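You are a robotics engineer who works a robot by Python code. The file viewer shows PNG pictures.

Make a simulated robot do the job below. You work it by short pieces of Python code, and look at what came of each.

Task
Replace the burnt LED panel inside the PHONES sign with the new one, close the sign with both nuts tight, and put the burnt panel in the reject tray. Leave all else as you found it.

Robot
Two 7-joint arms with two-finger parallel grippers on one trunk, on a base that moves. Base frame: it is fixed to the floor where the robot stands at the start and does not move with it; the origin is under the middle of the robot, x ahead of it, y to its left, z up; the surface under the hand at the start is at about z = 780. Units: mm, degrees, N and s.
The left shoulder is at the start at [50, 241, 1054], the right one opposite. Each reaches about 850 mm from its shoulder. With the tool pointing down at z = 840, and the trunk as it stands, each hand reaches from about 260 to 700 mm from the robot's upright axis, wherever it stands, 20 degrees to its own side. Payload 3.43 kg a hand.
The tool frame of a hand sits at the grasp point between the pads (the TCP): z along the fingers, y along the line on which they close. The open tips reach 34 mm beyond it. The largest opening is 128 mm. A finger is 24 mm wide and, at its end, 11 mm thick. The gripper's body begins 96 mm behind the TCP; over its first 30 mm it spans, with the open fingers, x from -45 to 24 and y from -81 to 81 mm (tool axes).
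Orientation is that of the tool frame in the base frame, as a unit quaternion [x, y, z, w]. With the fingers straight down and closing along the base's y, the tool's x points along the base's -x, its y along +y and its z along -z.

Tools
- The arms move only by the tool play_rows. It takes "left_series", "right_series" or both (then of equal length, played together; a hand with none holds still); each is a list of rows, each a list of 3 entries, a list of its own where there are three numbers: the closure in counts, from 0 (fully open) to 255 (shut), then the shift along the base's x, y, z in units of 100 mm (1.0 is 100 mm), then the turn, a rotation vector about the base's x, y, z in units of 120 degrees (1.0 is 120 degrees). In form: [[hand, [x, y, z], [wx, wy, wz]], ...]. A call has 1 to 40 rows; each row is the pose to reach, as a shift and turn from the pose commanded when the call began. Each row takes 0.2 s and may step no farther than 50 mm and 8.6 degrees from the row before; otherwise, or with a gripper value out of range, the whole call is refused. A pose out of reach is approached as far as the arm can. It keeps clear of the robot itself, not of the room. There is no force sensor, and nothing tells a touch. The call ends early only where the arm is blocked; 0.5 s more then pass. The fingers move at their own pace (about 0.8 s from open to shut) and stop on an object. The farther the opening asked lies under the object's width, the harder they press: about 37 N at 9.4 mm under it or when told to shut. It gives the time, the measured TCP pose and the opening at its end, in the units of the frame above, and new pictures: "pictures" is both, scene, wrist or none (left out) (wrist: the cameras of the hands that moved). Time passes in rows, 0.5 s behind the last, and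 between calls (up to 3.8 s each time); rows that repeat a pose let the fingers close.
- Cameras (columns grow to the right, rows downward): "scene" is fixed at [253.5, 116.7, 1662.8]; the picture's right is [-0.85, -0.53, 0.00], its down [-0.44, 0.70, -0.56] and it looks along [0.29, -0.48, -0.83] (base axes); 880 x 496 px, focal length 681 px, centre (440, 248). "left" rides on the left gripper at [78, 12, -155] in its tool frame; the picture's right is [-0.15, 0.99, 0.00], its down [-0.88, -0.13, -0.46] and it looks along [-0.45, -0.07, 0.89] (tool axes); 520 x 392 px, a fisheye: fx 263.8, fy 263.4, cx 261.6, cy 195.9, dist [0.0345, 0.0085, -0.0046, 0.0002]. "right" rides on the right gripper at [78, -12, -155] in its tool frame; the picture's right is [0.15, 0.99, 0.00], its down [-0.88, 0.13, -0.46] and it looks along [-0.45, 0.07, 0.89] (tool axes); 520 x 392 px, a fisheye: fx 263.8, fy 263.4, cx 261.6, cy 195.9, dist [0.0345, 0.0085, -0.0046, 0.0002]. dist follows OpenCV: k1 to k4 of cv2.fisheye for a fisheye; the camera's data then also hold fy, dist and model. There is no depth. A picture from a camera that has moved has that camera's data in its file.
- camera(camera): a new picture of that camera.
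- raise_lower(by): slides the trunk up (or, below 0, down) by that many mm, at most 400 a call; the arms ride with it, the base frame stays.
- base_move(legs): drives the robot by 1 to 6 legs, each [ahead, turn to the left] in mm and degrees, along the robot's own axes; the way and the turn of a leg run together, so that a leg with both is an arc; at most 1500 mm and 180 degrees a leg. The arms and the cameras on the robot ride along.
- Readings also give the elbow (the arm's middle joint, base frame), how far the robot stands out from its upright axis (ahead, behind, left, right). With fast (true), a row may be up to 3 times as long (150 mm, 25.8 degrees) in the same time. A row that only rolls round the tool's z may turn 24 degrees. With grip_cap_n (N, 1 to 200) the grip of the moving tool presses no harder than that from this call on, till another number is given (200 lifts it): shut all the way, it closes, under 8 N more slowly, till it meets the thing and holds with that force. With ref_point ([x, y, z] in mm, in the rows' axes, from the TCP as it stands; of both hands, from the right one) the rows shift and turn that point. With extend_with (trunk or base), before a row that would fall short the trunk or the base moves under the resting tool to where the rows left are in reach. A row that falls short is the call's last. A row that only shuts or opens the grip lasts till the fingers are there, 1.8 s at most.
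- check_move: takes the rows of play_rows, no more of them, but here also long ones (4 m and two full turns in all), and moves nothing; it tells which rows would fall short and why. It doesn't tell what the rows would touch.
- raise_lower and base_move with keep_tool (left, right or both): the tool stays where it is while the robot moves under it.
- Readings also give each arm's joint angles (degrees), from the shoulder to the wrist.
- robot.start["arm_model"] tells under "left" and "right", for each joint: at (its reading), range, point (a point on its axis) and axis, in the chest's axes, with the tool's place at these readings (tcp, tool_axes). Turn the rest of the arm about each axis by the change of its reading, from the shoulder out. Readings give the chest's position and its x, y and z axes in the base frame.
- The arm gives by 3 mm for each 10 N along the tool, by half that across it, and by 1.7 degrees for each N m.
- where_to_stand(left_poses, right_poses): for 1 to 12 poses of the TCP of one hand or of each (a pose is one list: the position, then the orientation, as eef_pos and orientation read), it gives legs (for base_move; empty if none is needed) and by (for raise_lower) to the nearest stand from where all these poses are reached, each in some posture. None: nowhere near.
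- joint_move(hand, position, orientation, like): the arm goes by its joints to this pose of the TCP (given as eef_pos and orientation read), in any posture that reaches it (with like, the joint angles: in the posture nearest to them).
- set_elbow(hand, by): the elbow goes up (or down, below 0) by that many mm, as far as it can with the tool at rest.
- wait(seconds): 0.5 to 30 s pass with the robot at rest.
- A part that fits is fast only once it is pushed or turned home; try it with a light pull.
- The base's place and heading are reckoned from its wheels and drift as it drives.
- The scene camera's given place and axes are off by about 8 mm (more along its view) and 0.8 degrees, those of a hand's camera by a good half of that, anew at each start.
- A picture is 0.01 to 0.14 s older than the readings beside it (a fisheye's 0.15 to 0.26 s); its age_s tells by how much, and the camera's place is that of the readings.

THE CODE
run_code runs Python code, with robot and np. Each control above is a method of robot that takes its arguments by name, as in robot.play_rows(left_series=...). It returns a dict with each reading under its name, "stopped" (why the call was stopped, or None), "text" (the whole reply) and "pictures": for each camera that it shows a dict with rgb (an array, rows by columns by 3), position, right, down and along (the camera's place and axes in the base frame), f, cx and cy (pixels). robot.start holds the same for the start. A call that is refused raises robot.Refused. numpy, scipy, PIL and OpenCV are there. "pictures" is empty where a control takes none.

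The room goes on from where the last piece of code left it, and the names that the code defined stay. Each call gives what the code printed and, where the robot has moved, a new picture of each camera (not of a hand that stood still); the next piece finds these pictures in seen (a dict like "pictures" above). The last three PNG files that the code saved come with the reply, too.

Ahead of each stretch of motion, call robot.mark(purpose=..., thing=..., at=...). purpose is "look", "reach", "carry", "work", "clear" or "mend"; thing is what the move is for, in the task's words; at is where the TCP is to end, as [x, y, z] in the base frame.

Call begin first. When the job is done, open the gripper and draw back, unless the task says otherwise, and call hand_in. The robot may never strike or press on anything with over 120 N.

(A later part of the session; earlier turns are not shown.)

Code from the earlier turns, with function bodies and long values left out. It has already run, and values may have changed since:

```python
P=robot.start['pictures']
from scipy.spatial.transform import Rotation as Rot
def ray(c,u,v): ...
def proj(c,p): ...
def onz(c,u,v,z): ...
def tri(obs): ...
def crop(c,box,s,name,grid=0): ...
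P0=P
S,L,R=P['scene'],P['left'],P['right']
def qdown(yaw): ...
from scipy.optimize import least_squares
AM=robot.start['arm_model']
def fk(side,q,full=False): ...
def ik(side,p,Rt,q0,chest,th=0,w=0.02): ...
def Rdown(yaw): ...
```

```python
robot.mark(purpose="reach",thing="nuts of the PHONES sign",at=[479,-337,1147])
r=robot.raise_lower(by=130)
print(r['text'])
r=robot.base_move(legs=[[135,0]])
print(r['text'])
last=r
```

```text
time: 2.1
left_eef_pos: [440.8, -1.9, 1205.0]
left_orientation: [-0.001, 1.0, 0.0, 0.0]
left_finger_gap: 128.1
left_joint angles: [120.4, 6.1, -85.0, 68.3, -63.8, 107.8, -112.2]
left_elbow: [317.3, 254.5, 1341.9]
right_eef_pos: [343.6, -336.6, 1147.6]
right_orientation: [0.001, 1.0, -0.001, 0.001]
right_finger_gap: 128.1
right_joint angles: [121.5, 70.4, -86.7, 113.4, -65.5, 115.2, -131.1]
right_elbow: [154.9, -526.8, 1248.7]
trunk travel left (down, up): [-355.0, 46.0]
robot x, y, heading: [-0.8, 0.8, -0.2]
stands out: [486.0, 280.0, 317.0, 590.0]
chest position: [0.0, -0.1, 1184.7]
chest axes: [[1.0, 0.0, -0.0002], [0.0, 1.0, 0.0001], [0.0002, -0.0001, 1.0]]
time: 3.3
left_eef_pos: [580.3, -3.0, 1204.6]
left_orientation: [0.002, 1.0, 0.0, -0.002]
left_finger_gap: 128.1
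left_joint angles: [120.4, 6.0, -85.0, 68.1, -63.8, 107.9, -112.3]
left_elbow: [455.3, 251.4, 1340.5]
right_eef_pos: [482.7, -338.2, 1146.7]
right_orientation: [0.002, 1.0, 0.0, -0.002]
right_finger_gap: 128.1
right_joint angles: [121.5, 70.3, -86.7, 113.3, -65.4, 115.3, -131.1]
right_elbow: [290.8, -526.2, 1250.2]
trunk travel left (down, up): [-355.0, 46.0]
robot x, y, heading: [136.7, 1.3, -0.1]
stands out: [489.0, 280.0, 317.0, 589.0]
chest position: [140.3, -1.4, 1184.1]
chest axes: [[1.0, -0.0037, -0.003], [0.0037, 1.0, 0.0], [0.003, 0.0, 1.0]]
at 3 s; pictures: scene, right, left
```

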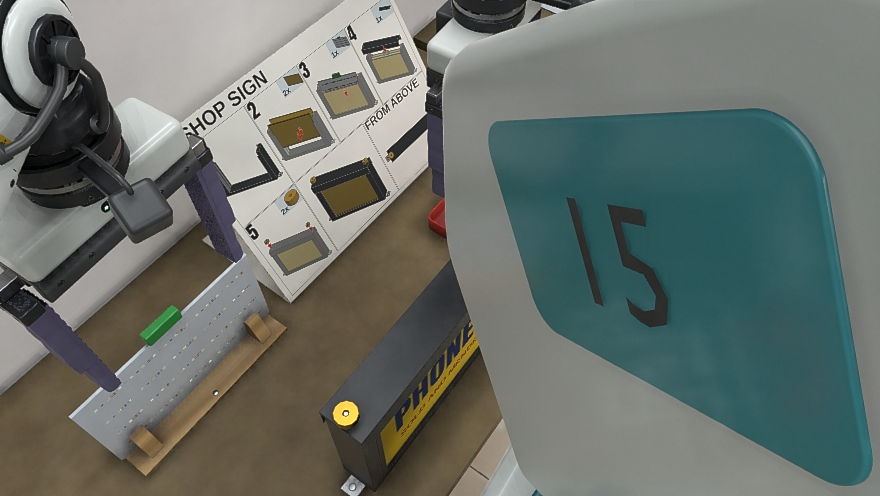

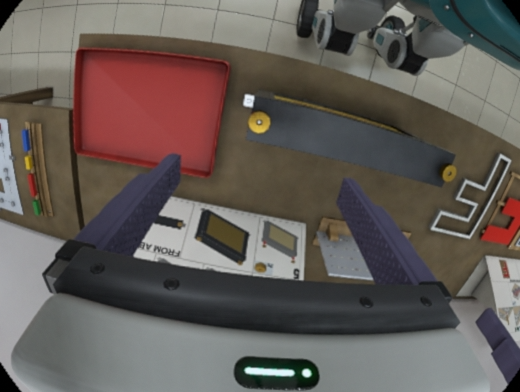

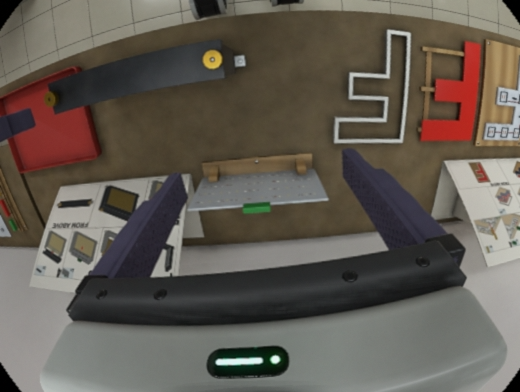

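```python
P1=dict(seen)
print({k:{a:b for a,b in v.items() if a!='rgb'} for k,v in P1.items()})
crop(P1['left'],(170,30,350,230),6,'a.png',10)
crop(P1['right'],(230,80,470,290),5.5,'b.png',10)
crop(P1['scene'],(180,230,400,496),5,'c.png',10)
```

```text
{'scene': {'position': array([ 253.5,  116.7, 1662.8]), 'right': array([-0.9, -0.5,  0. ]), 'down': array([-0.4,  0.7, -0.6]), 'along': array([ 0.3, -0.5, -0.8]), 'f': 681.4, 'cx': 440.0, 'cy': 248.0, 'age_s': 0.059}, 'right': {'position': array([ 406.9, -349.1, 1304.1]), 'right': array([-0.1,  1. ,  0. ]), 'down': array([0.9, 0.1, 0.5]), 'along': array([ 0.4,  0.1, -0.9]), 'f': 263.8, 'cx': 261.6, 'cy': 195.9, 'fy': 263.4, 'dist': array([ 0.,  0., -0.,  0.]), 'model': 'fisheye', 'age_s': 0.202}, 'left': {'position': array([ 503.3,    8.5, 1359.7]), 'right': array([ 0.1,  1. , -0. ]), 'down': array([ 0.9, -0.1,  0.5]), 'along': array([ 0.4, -0.1, -0.9]), 'f': 263.8, 'cx': 261.6, 'cy': 195.9, 'fy': 263.4, 'dist': array([ 0.,  0., -0.,  0.]), 'model': 'fisheye', 'age_s': 0.181}}
at 3 s; pictures: a.png, b.png, c.png
```

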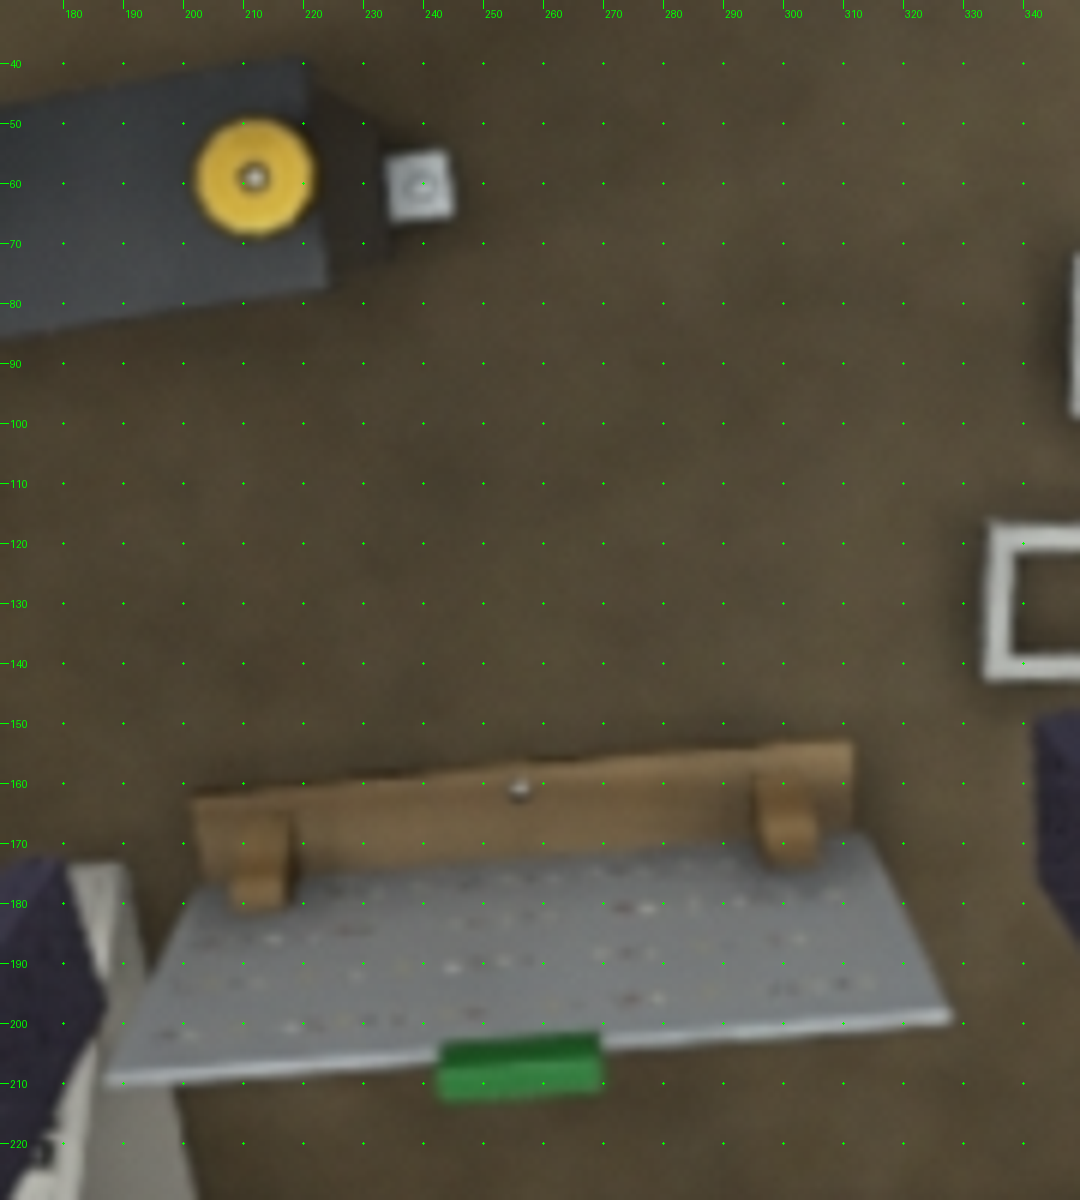

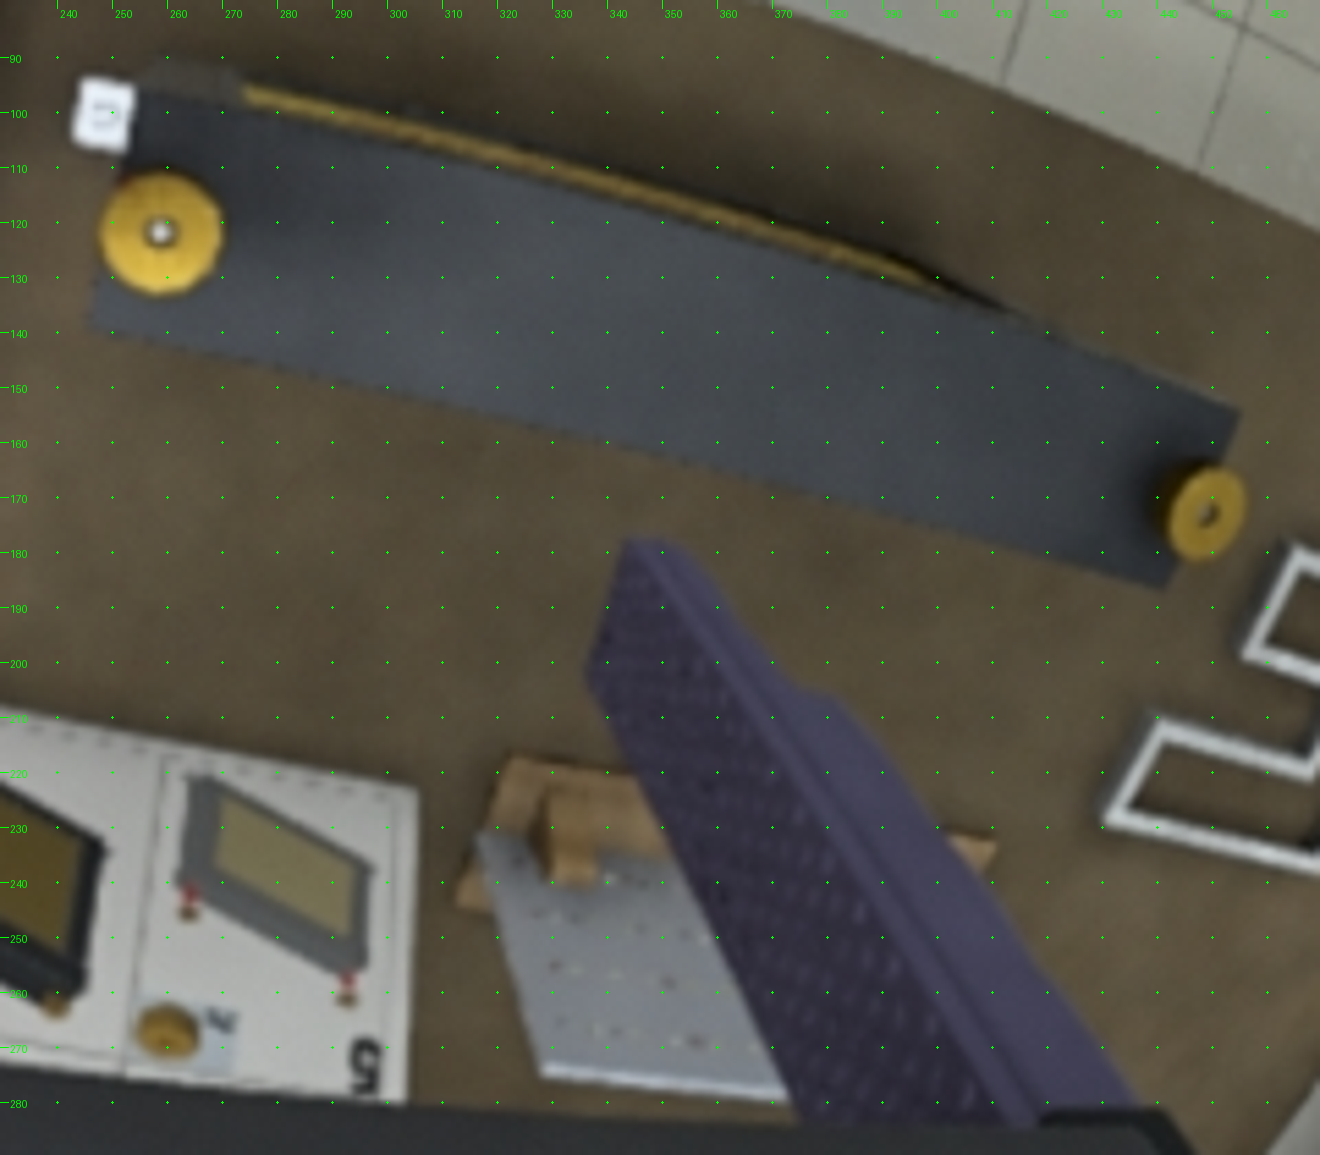

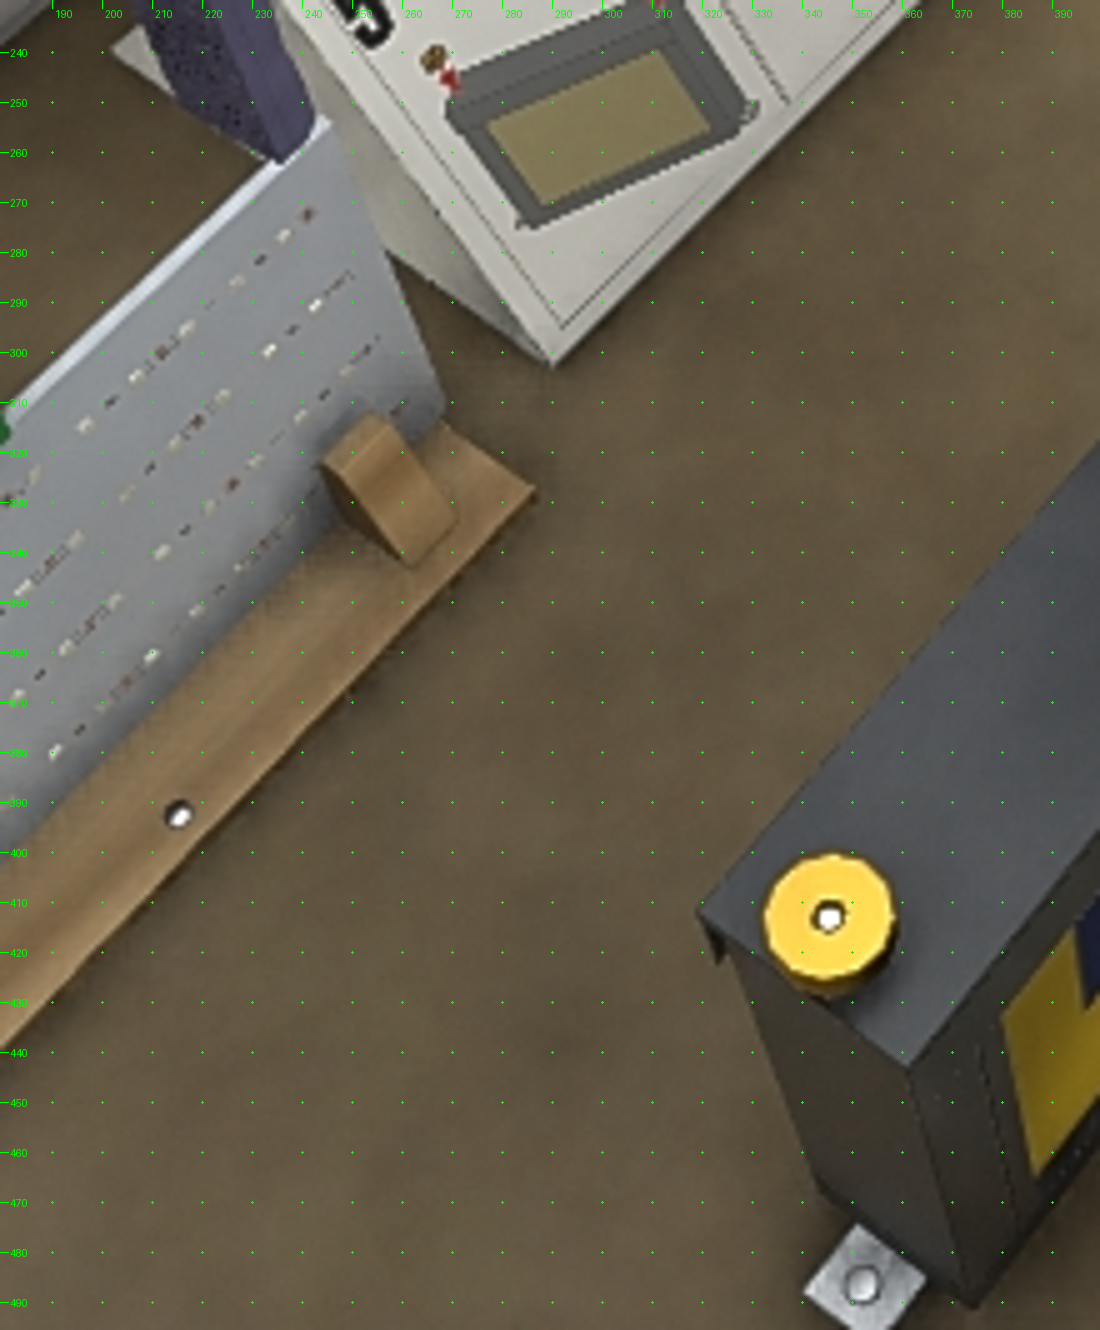

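```python
crop(P1['left'],(0,50,190,240),6,'a.png',10)
crop(P1['right'],(60,35,260,215),6,'b.png',10)
crop(P1['scene'],(0,240,260,440),5,'c.png',10)
for nm,PP,rr in (('0',P0,robot.start),('1',P1,last)):
  for s in ('left','right'):
    Rt=Rot.from_quat(rr[s+'_orientation']).as_matrix(); p=np.array(rr[s+'_eef_pos'])
    print(nm,s,[proj(PP[s],p+Rt@np.array(t)) for t in [(12,-64,34),(-12,-64,34),(12,64,34),(-12,64,34)]])
    print('  in scene',[proj(PP['scene'],p+Rt@np.array(t)) for t in [(12,-64,34),(-12,-64,34),(12,64,34),(-12,64,34)]])
print(last['left_orientation'],last['left_eef_pos'])
```

```text
0 left [array([180.4, 174.2]), array([188.1, 200.5]), array([342.9, 151.6]), array([343.6, 180. ])]
  in scene [array([383.8, 396.8]), array([363.3, 384.4]), array([300.3, 516.2]), array([278.7, 501.1])]
0 right [array([180.9, 148.9]), array([180.1, 177.2]), array([342.2, 171.5]), array([334.5, 197.8])]
  in scene [array([608.3, 232.9]), array([590.3, 224.5]), array([561.8, 311.4]), array([542.9, 301.6])]
1 left [array([179.8, 173. ]), array([187.5, 199.5]), array([342.4, 150.5]), array([343. , 178.9])]
  in scene [array([242.2, 258.5]), array([221.3, 246.4]), array([131.8, 376. ]), array([110. , 360.9])]
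1 right [array([181.4, 147.8]), array([180.6, 176.1]), array([342.7, 170.2]), array([335.1, 196.6])]
  in scene [array([519. , 112.9]), array([500.3, 104.9]), array([460.3, 188.1]), array([440.6, 178.7])]
[0.002, 1.0, 0.0, -0.002] [580.3, -3.0, 1204.6]
at 3 s; pictures: a.png, b.png, c.png
```

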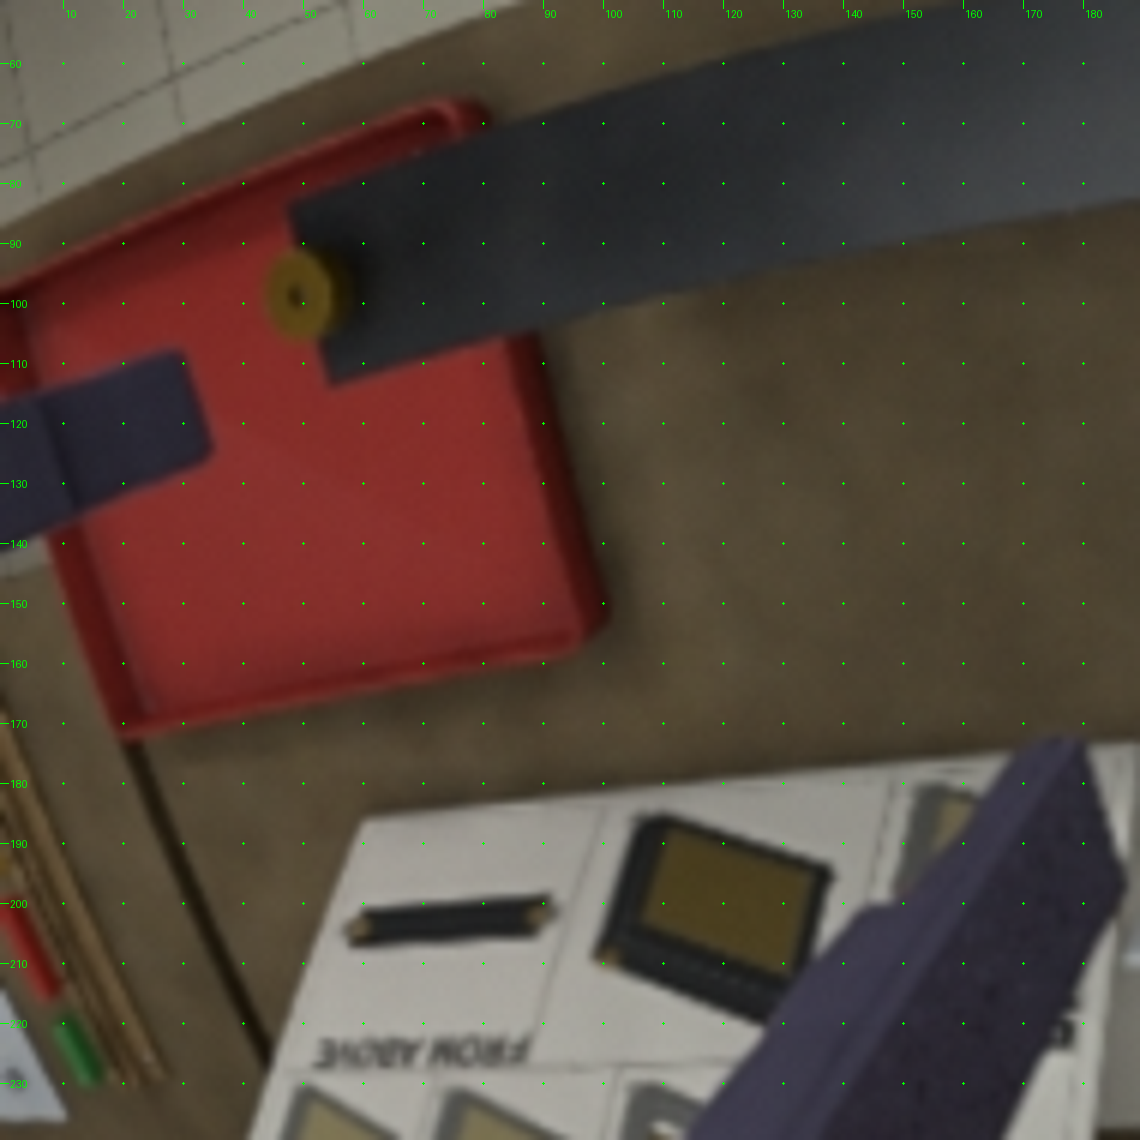

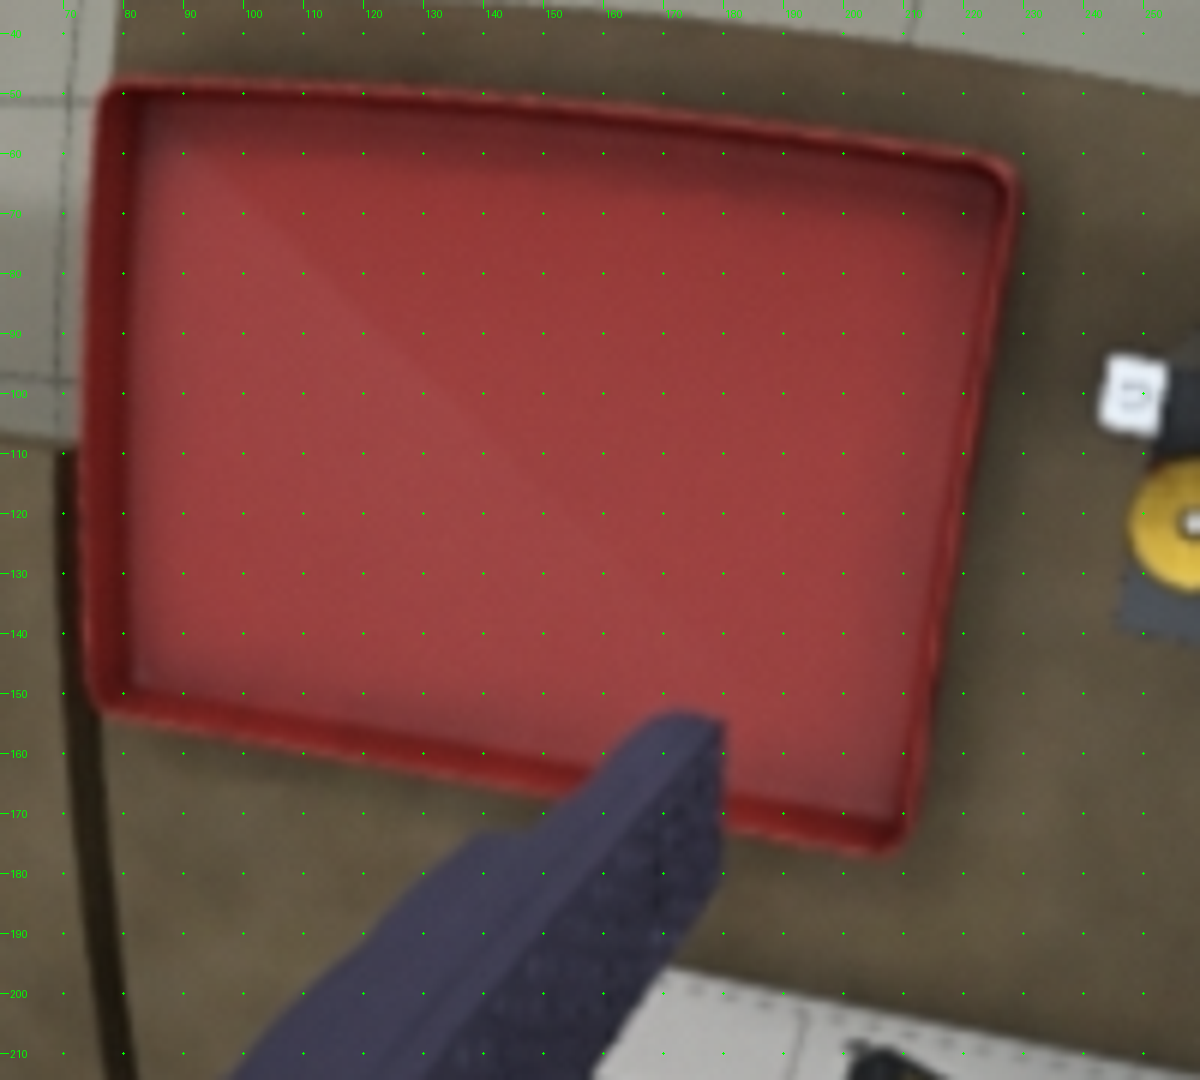

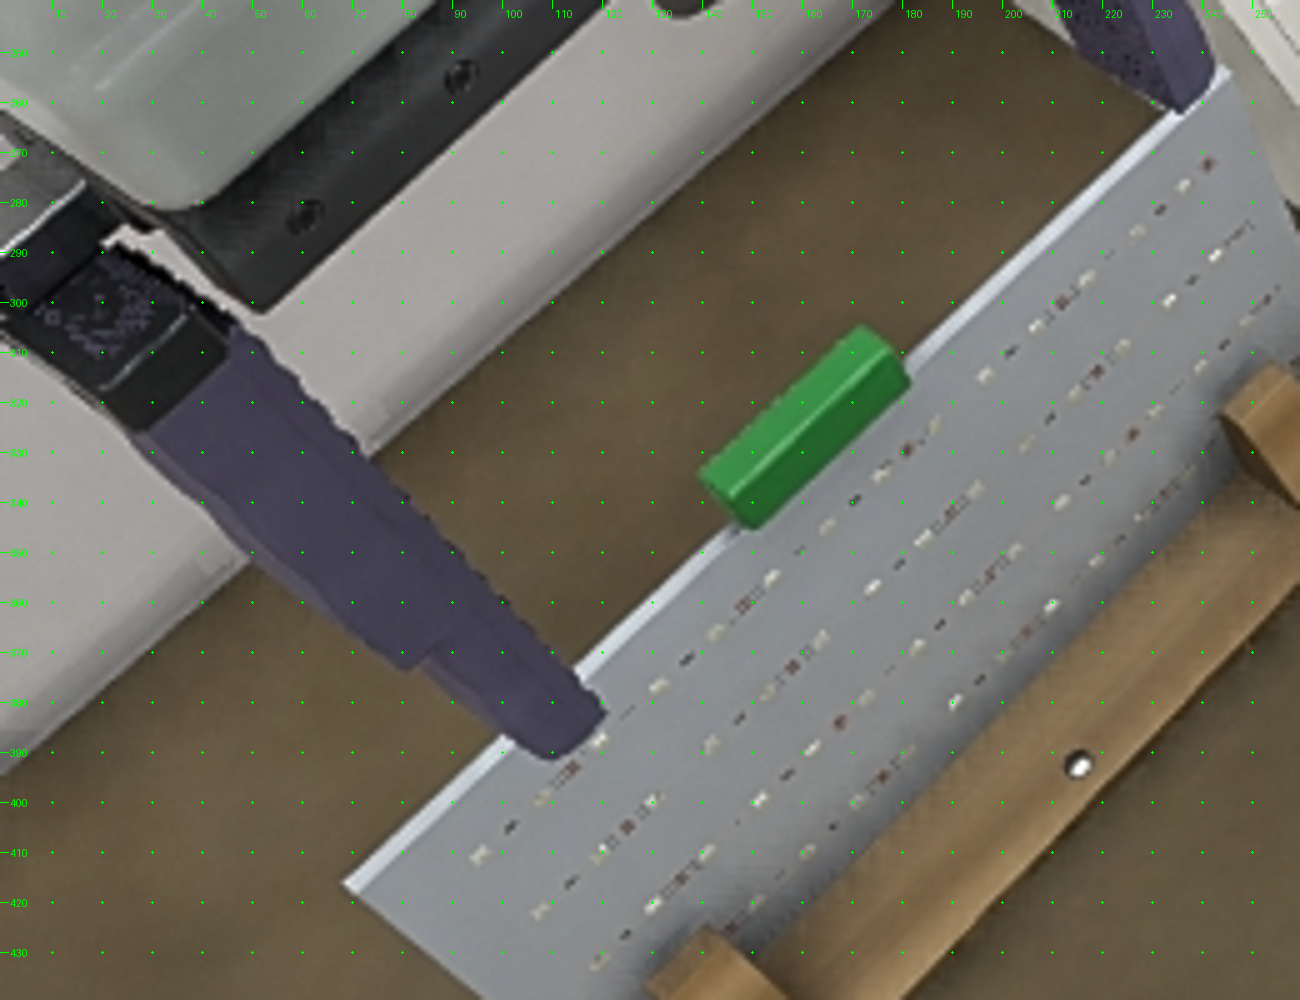

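```python
def camR(c): 
    M=np.array([c['right'],c['down'],c['along']],float).T
    u,s,vt=np.linalg.svd(M); return u@vt
def adj(c,d6):
    M=camR(c); c2=dict(c); c2['position']=np.array(c['position'])+M@d6[:3]
    M=M@Rot.from_rotvec(np.radians(d6[3:])).as_matrix()
    c2['right'],c2['down'],c2['along']=M.T; return c2
def wadj(c,d6,ctr=np.array([100.,0,1000])):
    Q=Rot.from_rotvec(np.radians(d6[3:])).as_matrix(); c2=dict(c)
    c2['position']=ctr+Q@(np.array(c['position'])-ctr)+d6[:3]
    for k in ('right','down','along'): c2[k]=Q@np.array(c[k])
    return c2
V={'S':('scene',P1['scene'],1),'L0':('left',P0['left'],0),'R0':('right',P0['right'],0),'L1':('left',P1['left'],1),'R1':('right',P1['right'],1)}
O={
'nutL':{'S':(345.3,412.8),'L0':(215,184.2),'R0':(457.5,296),'L1':(211.8,58.8),'R1':(449.3,172.8)},
'nutR':{'S':(499.5,227.5),'L0':(23.7,203),'L1':(48.7,98.7),'R1':(258.8,121.8)},
'footL':{'S':(352,486.5),'L0':(246,132.5),'L1':(239.5,60.6)},
'footR':{'R0':(234.3,186),'R1':(248.3,100.4)},
'rNL':{'S':(361,442.5),'L0':(223.5,153),'L1':(220.5,38.5),'R1':(455,154.5),'R0':(467,272)},
'rFL':{'S':(319,411.5),'L0':(231.5,200),'L1':(224,77.3),'R1':(441.5,186.5)},
'rNR':{'S':(523,240),'L0':(20,181),'L1':(47.5,83.3),'R0':(232,245)},
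'rFR':{'S':(484.5,218.3),'L0':(33,214),'L1':(54.5,113.5),'R1':(245.5,139.5)},
'bNL':{'S':(374,491),'L0':(237,119),'R0':(407,206)},
'stL':{'S':(145,475),'L0':(324.5,230.5),'L1':(311.5,153),'R1':(410.5,233)},
'stR':{'S':(286.8,327.2),'L0':(204.8,239),'L1':(201.5,162.5),'R1':(322.5,217.3)},
'stS':{'S':(215.3,392.5),'L0':(264,239.5),'L1':(256,161)},
'pTL':{'S':(69.5,417),'L1':(328,198.8)},
'pTR':{'S':(244.7,253.5),'L1':(186.7,209.6),'R1':(327.8,274)},
'pBL':{'S':(121,459.5),'L0':(326.5,245.5),'L1':(313,168.5)},
'gTL':{'S':(141.3,336),'L1':(270,208.7)},
'gTR':{'S':(173.7,306.5),'L1':(242.3,210.3)},
'bdL':{'S':(290,302.5),'L0':(192,248),'L1':(189.5,173),'R1':(305.5,223)},
'bdR':{'S':(457,136),'L0':(54,248),'L1':(60,186)},
'F1':{'L0':(350,220.7),'L1':(333.3,143),'R1':(430,229.3)},
}
# finger tip inner corners in own camera (tool coords) 
TIP={'left':[((12,-64,33),(179.8,173)),((-12,-64,33),(187.3,197)),((12,64,33),(341.8,149.5)),((-12,64,33),(342.3,176.5))],
     'right':[((12,-64,33),(180,154.5)),((-12,-64,33),(179.7,181)),((12,64,33),(343,177.5)),((-12,64,33),(335.5,202))]}
TOOLCAM={'left':dict(P0['left'],position=np.array([78.,12,-155])),'right':dict(P0['right'],position=np.array([78.,-12,-155]))}
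for s in ('left','right'):
    Ms=[];ps=[]
    for PP,rr in ((P0,robot.start),(P1,last)):
        Rt=Rot.from_quat(rr[s+'_orientation']).as_matrix(); Ms.append(Rt.T@camR(PP[s])); ps.append(Rt.T@(PP[s]['position']-np.array(rr[s+'_eef_pos'])))
    print(s,ps,[Rot.from_matrix(m).as_rotvec(degrees=True).round(2).tolist() for m in Ms])
    M=Rot.from_matrix(np.array(Ms)).mean().as_matrix(); TOOLCAM[s]['right'],TOOLCAM[s]['down'],TOOLCAM[s]['along']=M.T
EXTRA=[]
def BA(verbose=True):
    global CAL,PT,VC
    names=list(O); vs=[v for v in V if v!='S']
    p0=np.concatenate([tri([(V[v][1],*uv) for v,uv in O[n].items()])[0] for n in names])
    def unpack(x):
        cal={'scene':x[0:6],'left':x[6:12],'right':x[12:18]}; dr=x[18:24]
        vc={'S':adj(V['S'][1],cal['scene'])}
        for i,v in enumerate(vs):
            c=adj(adj(V[v][1],cal[V[v][0]]),x[24+6*i:30+6*i])
            vc[v]=wadj(c,dr) if V[v][2]==0 else c
        k=24+6*len(vs)
        return cal,vc,{n:x[k+3*i:k+3*i+3] for i,n in enumerate(names)}
    def f(x):
        cal,vc,pt=unpack(x); r=[x[0:6]/[8,8,12,.8,.8,.8],x[6:12]/[3,3,4,.5,.5,.5],x[12:18]/[3,3,4,.5,.5,.5],x[18:24]/[3,2,.5,.05,.05,.3]]
        r.append((x[24:24+6*len(vs)].reshape(-1,6)/[.6,.6,.6,.12,.12,.12]).ravel())
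        for n in names:
            for v,uv in O[n].items(): r.append((proj(vc[v],pt[n])-uv)/0.5)
        for s in TIP:
            c=adj(TOOLCAM[s],cal[s])
            for t,uv in TIP[s]: r.append((proj(c,t)-uv)/1.2)
        for e in EXTRA: r.append(np.atleast_1d(e(cal,vc,pt)))
        return np.concatenate(r)
    res=least_squares(f,np.r_[np.zeros(24+6*len(vs)),p0],loss='soft_l1',f_scale=2)
    CAL,VC,PT=unpack(res.x)
    cov=np.linalg.inv(res.jac.T@res.jac); sd=np.sqrt(np.diag(cov)); k=24+6*len(vs)
    if verbose:
        print({a:np.round(b,2).tolist() for a,b in CAL.items()},res.x[18:24],res.cost)
        for i,n in enumerate(names): print(n,PT[n],sd[k+3*i:k+3*i+3],{v:round(float(np.linalg.norm(proj(VC[v],PT[n])-uv)),1) for v,uv in O[n].items()})
EXTRA.append(lambda cal,vc,pt:[(pt['nutL'][2]-pt['nutR'][2])/.5,(pt['footL'][2]-pt['footR'][2])/.5,(pt['rNL'][2]-pt['rFR'][2])/.5,(pt['rFL'][2]-pt['rNR'][2])/.5,(pt['rFL'][2]-pt['rNL'][2])/.5,(pt['stL'][2]-pt['stR'][2])/.5,(pt['pTL'][2]-pt['pTR'][2])/.5,(pt['gTL'][2]-pt['gTR'][2])/.5,(pt['bdL'][2]-pt['bdR'][2])/.5])
Rl1=Rot.from_quat(last['left_orientation']).as_matrix(); pl1=np.array(last['left_eef_pos'])
EXTRA.append(lambda cal,vc,pt:np.r_[(proj(vc['S'],pl1+Rl1@[12,-64,33])-[235.5,262])/2,(proj(vc['S'],pl1+Rl1@[12,64,33])-[120.5,382])/2])
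BA()
```

```text
left [array([  78.8,   11.1, -154.4]), array([  77.7,   11.2, -154.8])] [[-20.03, -23.25, 96.36], [-20.02, -23.15, 96.34]]
right [array([  77.1,  -11.5, -156.8]), array([  76.4,  -11.2, -157.1])] [[-22.4, -19.05, 79.91], [-22.36, -19.22, 80.0]]
{'scene': [-4.15, -2.26, 13.61, 0.63, -0.02, -0.89], 'left': [-0.45, -0.7, -0.85, -0.62, 0.06, -0.3], 'right': [-0.09, -0.89, -0.32, 0.43, 0.17, -0.32]} [ 8.8 -1.   0.2 -0.  -0.  -0.2] 48.111541824904364
nutL [476.  -56.2 989.4] [1.4 0.8 1.7] {'S': 0.4, 'L0': 0.1, 'R0': 0.1, 'L1': 0.5, 'R1': 0.2}
nutR [ 459.9 -344.5  989.4] [1.5 1.1 1.7] {'S': 0.4, 'L0': 0.3, 'L1': 0.4, 'R1': 0.1}
footL [476.6 -35.5 784.8] [2.3 1.3 4. ] {'S': 0.0, 'L0': 0.2, 'L1': 0.2}
footR [ 457.2 -366.7  784.9] [2.4 1.7 4. ] {'R0': 0.4, 'R1': 0.5}
rNL [449.  -43.5 972.9] [1.4 0.9 1.7] {'S': 0.4, 'L0': 0.6, 'L1': 0.8, 'R1': 0.6, 'R0': 0.9}
rFL [504.9 -46.4 973. ] [1.4 0.9 1.7] {'S': 0.3, 'L0': 0.4, 'L1': 0.3, 'R1': 0.5}
rNR [ 431.4 -354.2  972.8] [1.6 1.2 1.7] {'S': 0.3, 'L0': 0.4, 'L1': 0.2, 'R0': 0.1}
rFR [ 487.4 -357.7  973. ] [1.6 1.1 1.8] {'S': 0.3, 'L0': 1.1, 'L1': 0.2, 'R1': 0.5}
bNL [450.7 -46.4 783.1] [2.1 1.2 3. ] {'S': 0.2, 'L0': 0.3, 'R0': 0.0}
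stL [703.3  93.1 785. ] [2.7 1.9 3.6] {'S': 0.1, 'L0': 0.2, 'L1': 0.4, 'R1': 0.2}
stR [ 688.8 -163.6  785. ] [2.6 1.4 3.6] {'S': 0.6, 'L0': 0.7, 'L1': 0.3, 'R1': 0.1}
stS [703.7 -35.4 788.8] [3.3 1.6 5.4] {'S': 0.1, 'L0': 0.3, 'L1': 0.1}
pTL [743.8  96.2 933.3] [2.3 1.6 2.7] {'S': 0.3, 'L1': 0.7}
pTR [ 729.4 -170.8  933.3] [2.1 1.3 2.7] {'S': 0.4, 'L1': 0.3, 'R1': 0.4}
pBL [740.8  95.6 789.5] [3.3 2.  4.8] {'S': 0.2, 'L0': 0.2, 'L1': 0.7}
gTL [735.9 -12.  956.6] [4.7 1.5 7.1] {'S': 0.1, 'L1': 0.2}
gTR [732.7 -60.  956.6] [4.6 1.8 7.1] {'S': 0.3, 'L1': 0.5}
bdL [ 711.3 -199.   783.6] [2.7 1.5 3.7] {'S': 0.3, 'L0': 0.1, 'L1': 0.2, 'R1': 0.4}
bdR [ 682.2 -617.3  783.7] [3.1 3.2 3.7] {'S': 0.2, 'L0': 0.3, 'L1': 0.6}
F1 [682.2 145.6 792.1] [3.  2.5 4.4] {'L0': 0.2, 'L1': 0.3, 'R1': 0.1}
at 3 s; pictures: none, as the robot has not moved
```

```python
r=robot.camera(camera='left'); print(r['text']); print(r['pictures']['left']['position'],P1['left']['position'])
last=r if 'left_eef_pos' in r else last
CMD={s:[np.array(last[s+'_eef_pos'],float),Rot.from_quat(last[s+'_orientation']),0] for s in ('left','right')}
def cnt(g): return float(np.clip(255*(1-g/128.),0,255))
def RD(yaw): return Rot.from_quat(qdown(yaw))
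def rows_from(side,poses):
    p0,R0,_=CMD[side]
    return [[int(round(c)),((np.array(p)-p0)/100).tolist(),((Rr*R0.inv()).as_rotvec(degrees=True)/120).tolist()] for p,Rr,c in poses]
def play(left=None,right=None,check=False,pictures=None,**kw):
    global last
    a={}; d={'left':left,'right':right}
    n=max(len(v) for v in d.values() if v)
    for s in d:
        if d[s]:
            d[s]=list(d[s])+[d[s][-1]]*(n-len(d[s])); a[s+'_series']=rows_from(s,d[s])
    if check:
        r=robot.check_move(**a); print(r['text']); return r
    if pictures: kw['pictures']=pictures
    r=robot.play_rows(**a,**kw); last=r
    for s in d:
        if d[s]:
            CMD[s]=[np.array(d[s][-1][0],float),d[s][-1][1],d[s][-1][2]]
            e=np.array(r[s+'_eef_pos'])-CMD[s][0]; er=(Rot.from_quat(r[s+'_orientation'])*CMD[s][1].inv()).as_rotvec(degrees=True)
            print(s,'t',r['time'],'pos',r[s+'_eef_pos'],'err',e,'rot err',np.round(er,2).tolist(),'gap',r[s+'_finger_gap'],'q',r[s+'_joint angles'])
    if r['stopped']: print('STOPPED',r['stopped'],r['text'])
    return r
def ease(n):
    t=np.arange(1,n+1)/n; return 0.5*t+0.5*(3*t**2-2*t**3)
def vmove(p0,y0,c0,p1,y1,c1,n,e=True):
    T=ease(n) if e else np.arange(1,n+1)/n
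    return [(np.array(p0)+(np.array(p1)-np.array(p0))*t,RD(y0+(y1-y0)*t),c0+(c1-c0)*t) for t in T]
nL=np.array([476,-56.2,1010]); nR=np.array([459.9,-344.5,1010])
Lp=vmove(CMD['left'][0],0,0,nL+[0,0,20],-80,150,12)+vmove(nL,-80,150,nL,245,150,15,False)
Rp=vmove(CMD['right'][0],0,0,nR+[0,0,20],-290,150,16)+vmove(nR,-290,150,nR,35,150,15,False)
play(left=Lp,right=Rp,check=True);
```

```text
taken
[ 503.3    8.5 1359.7] [ 503.3    8.5 1359.7]
left hand would fall short: row 24, 25, 26, 27, 28, 29, 30, 31 (row 24: joint 7 at its end (1 is at the shoulder); short by 0.0 mm and 89.0 degrees; another posture of the arm reaches the last pose; with extend_with the robot looks for a place from which the rows are in reach)
right hand would fall short: row 10, 11, 12, 13, 14, 15, 16, 17, 18, 19, 20, 21, 22 (row 10: joint 7 at its end (1 is at the shoulder); short by 3.0 mm and 128.0 degrees; another posture of the arm reaches the last pose; with extend_with the robot looks for a place from which the rows are in reach)
at 3 s; pictures: scene
```

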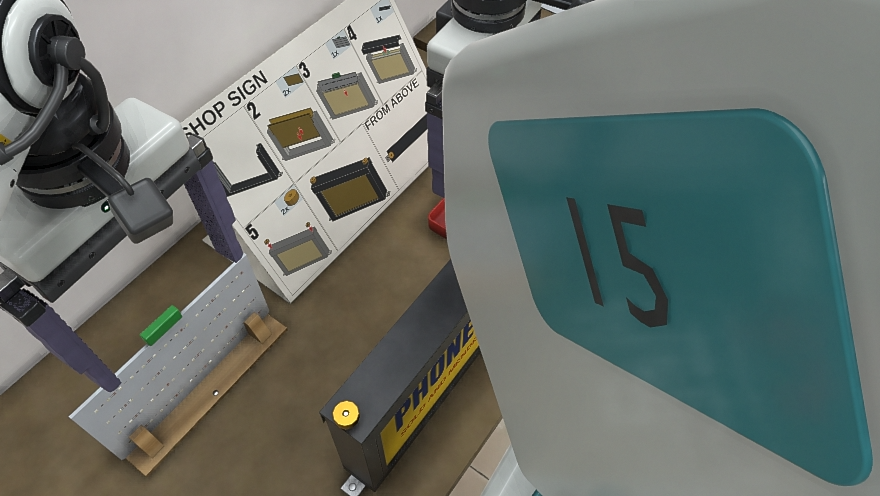

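```python
def rows_from(side,poses):
    p0,R0,_=CMD[side]; out=[]; prev=np.zeros(3)
    for p,Rr,c in poses:
        v=(Rr*R0.inv()).as_rotvec(degrees=True); a=np.linalg.norm(v)
        if a>1e-6:
            v=min([v/a*(a+360*k) for k in (-2,-1,0,1)],key=lambda w:np.linalg.norm(w-prev))
        prev=v
        out.append([int(round(c)),((np.array(p)-p0)/100).tolist(),(v/120).tolist()])
    return out
for s in CMD: print(s,(CMD[s][1]*RD(0).inv()).as_rotvec(degrees=True).round(2).tolist())
play(left=Lp,right=Rp,check=True);
print(np.array([r[2] for r in rows_from('right',Rp)])*120)
```

```text
left [0.0, 0.23, -0.23]
right [0.0, 0.23, -0.23]
every row is in reach
[[  -0.    -0.2  -10.5]
 [  -0.    -0.2  -24.1]
 [  -0.1   -0.2  -40.3]
 [  -0.1   -0.2  -58.7]
 [  -0.2   -0.2  -78.7]
 [  -0.2   -0.2 -100. ]
 [  -0.2   -0.1 -122.2]
 [  -0.3   -0.1 -144.8]
 [  -0.3   -0.  -167.4]
 [  -0.4    0.  -189.5]
 [  -0.4    0.1 -210.8]
 [  -0.5    0.2 -230.9]
 [  -0.5    0.3 -249.2]
 [  -0.5    0.5 -265.4]
 [  -0.6    0.7 -279.1]
 [  -0.6    0.8 -289.8]
 [  -0.5    0.5 -268.1]
 [  -0.5    0.3 -246.4]
 [  -0.4    0.2 -224.8]
 [  -0.4    0.1 -203.1]
 [  -0.4    0.  -181.4]
 [  -0.3   -0.1 -159.8]
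 [  -0.3   -0.1 -138.1]
 [  -0.2   -0.1 -116.4]
 [  -0.2   -0.2  -94.8]
 [  -0.1   -0.2  -73.1]
 [  -0.1   -0.2  -51.4]
 [  -0.1   -0.2  -29.8]
 [  -0.    -0.2   -8.1]
 [   0.    -0.2   13.6]
 [   0.1   -0.2   35.2]]
at 3 s; pictures: scene
```

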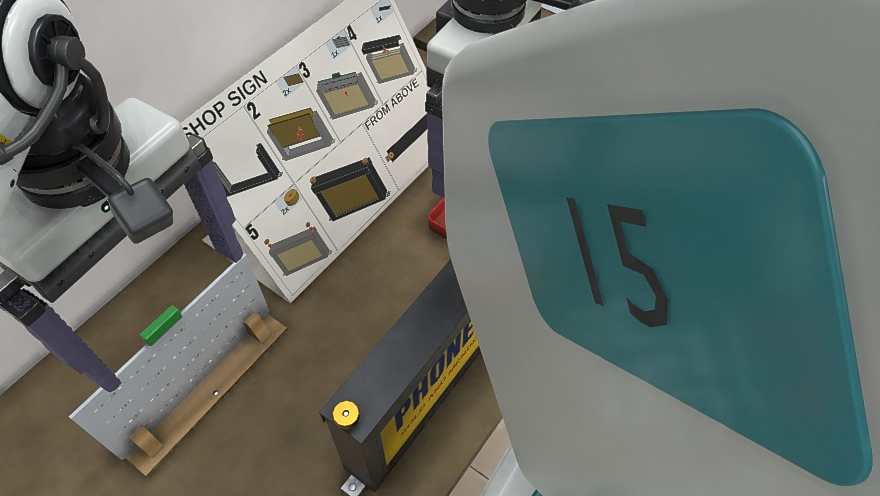

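```python
for s in CMD: CMD[s][1]=RD(0)
robot.mark(purpose="reach",thing="both nuts",at=nL.tolist())
Lp=vmove(CMD['left'][0],0,0,nL+[0,0,28],-78,150,9)
Rp=vmove(CMD['right'][0],0,0,nR+[0,0,50],-160,150,9)
try:
    r=play(left=Lp,right=Rp)
except robot.Refused as e:
    print('refused',e)
```

```text
refused row 1 steps farther than a row can; nothing moved
at 3 s; pictures: scene
```

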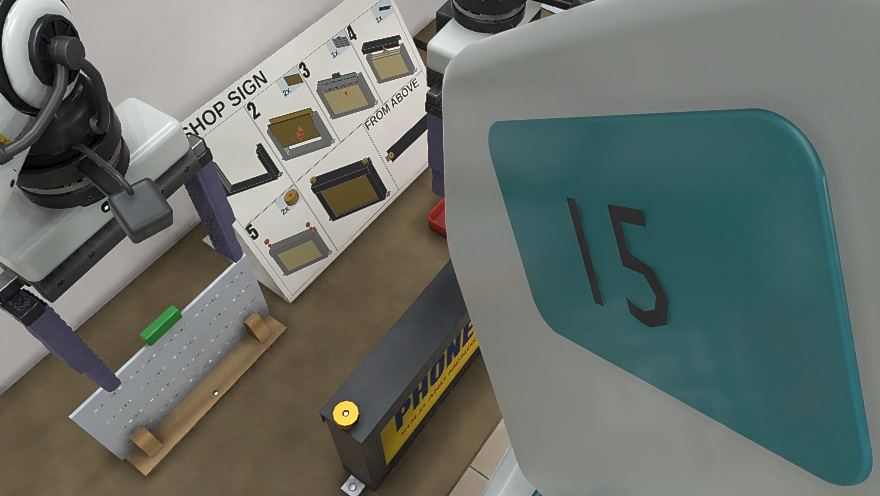

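```python
r=play(left=Lp,right=Rp,fast=True)
print(r['text'])
```

```text
left t 5.5 pos [474.5, -55.1, 1041.3] err [-1.5  1.1  3.3] rot err [0.23, 0.11, -0.3] gap 52.8 q [104.7, 4.6, -87.1, 100.2, -74.8, 91.5, -161.9]
right t 5.5 pos [456.5, -344.4, 1061.1] err [-3.4  0.1  1.1] rot err [0.06, -0.34, -0.19] gap 52.9 q [117.7, 80.8, -95.5, 126.7, -73.3, 104.4, 27.8]
time: 5.5
left_eef_pos: [474.5, -55.1, 1041.3]
left_orientation: [0.631, 0.775, 0.001, -0.002]
left_finger_gap: 52.8
left_joint angles: [104.7, 4.6, -87.1, 100.2, -74.8, 91.5, -161.9]
left_elbow: [487.3, 242.7, 1264.0]
right_eef_pos: [456.5, -344.4, 1061.1]
right_orientation: [0.985, 0.172, 0.003, 0.0]
right_finger_gap: 52.9
right_joint angles: [117.7, 80.8, -95.5, 126.7, -73.3, 104.4, 27.8]
right_elbow: [246.7, -542.3, 1215.8]
left joints allow a turn about the tool's z of: [10.0, -360.0]
right joints allow a turn about the tool's z of: [140.0, -200.0]
trunk travel left (down, up): [-355.0, 46.0]
robot x, y, heading: [136.6, 1.3, -0.1]
stands out: [413.0, 280.0, 301.0, 607.0]
chest position: [136.7, 0.7, 1185.7]
chest axes: [[1.0, -0.0036, 0.0001], [0.0036, 1.0, 0.0001], [-0.0001, -0.0001, 1.0]]
at 5 s; pictures: scene, right, left
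```

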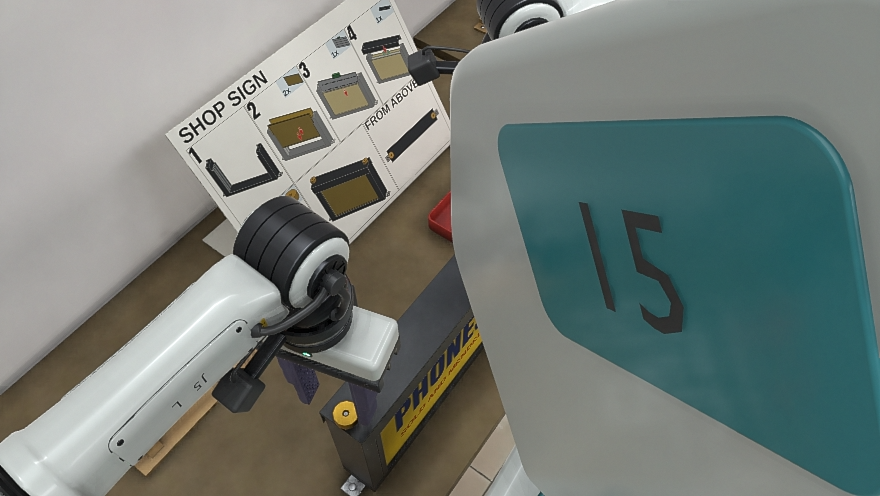

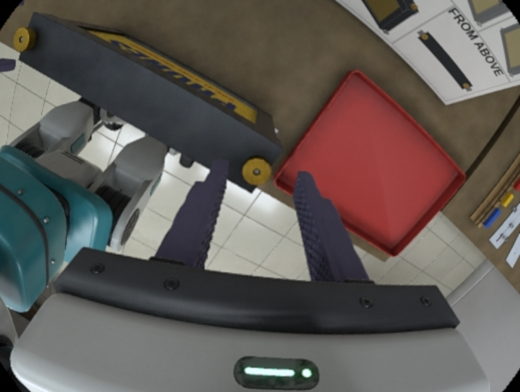

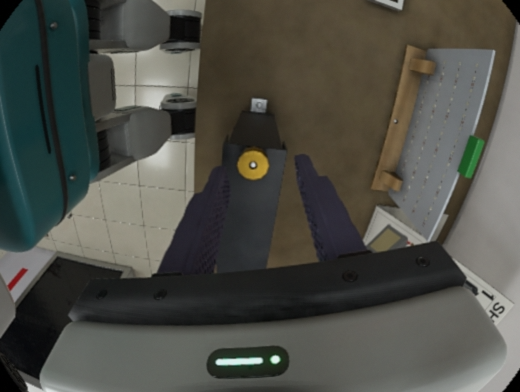

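```python
P2=dict(seen); r2=last
crop(P2['left'],(195,85,335,205),9,'a.png',10)
crop(P2['right'],(195,110,335,220),9,'b.png',10)
crop(P2['left'],(355,30,510,250),6,'c.png',10)
```

```text
at 5 s; pictures: a.png, b.png, c.png
```

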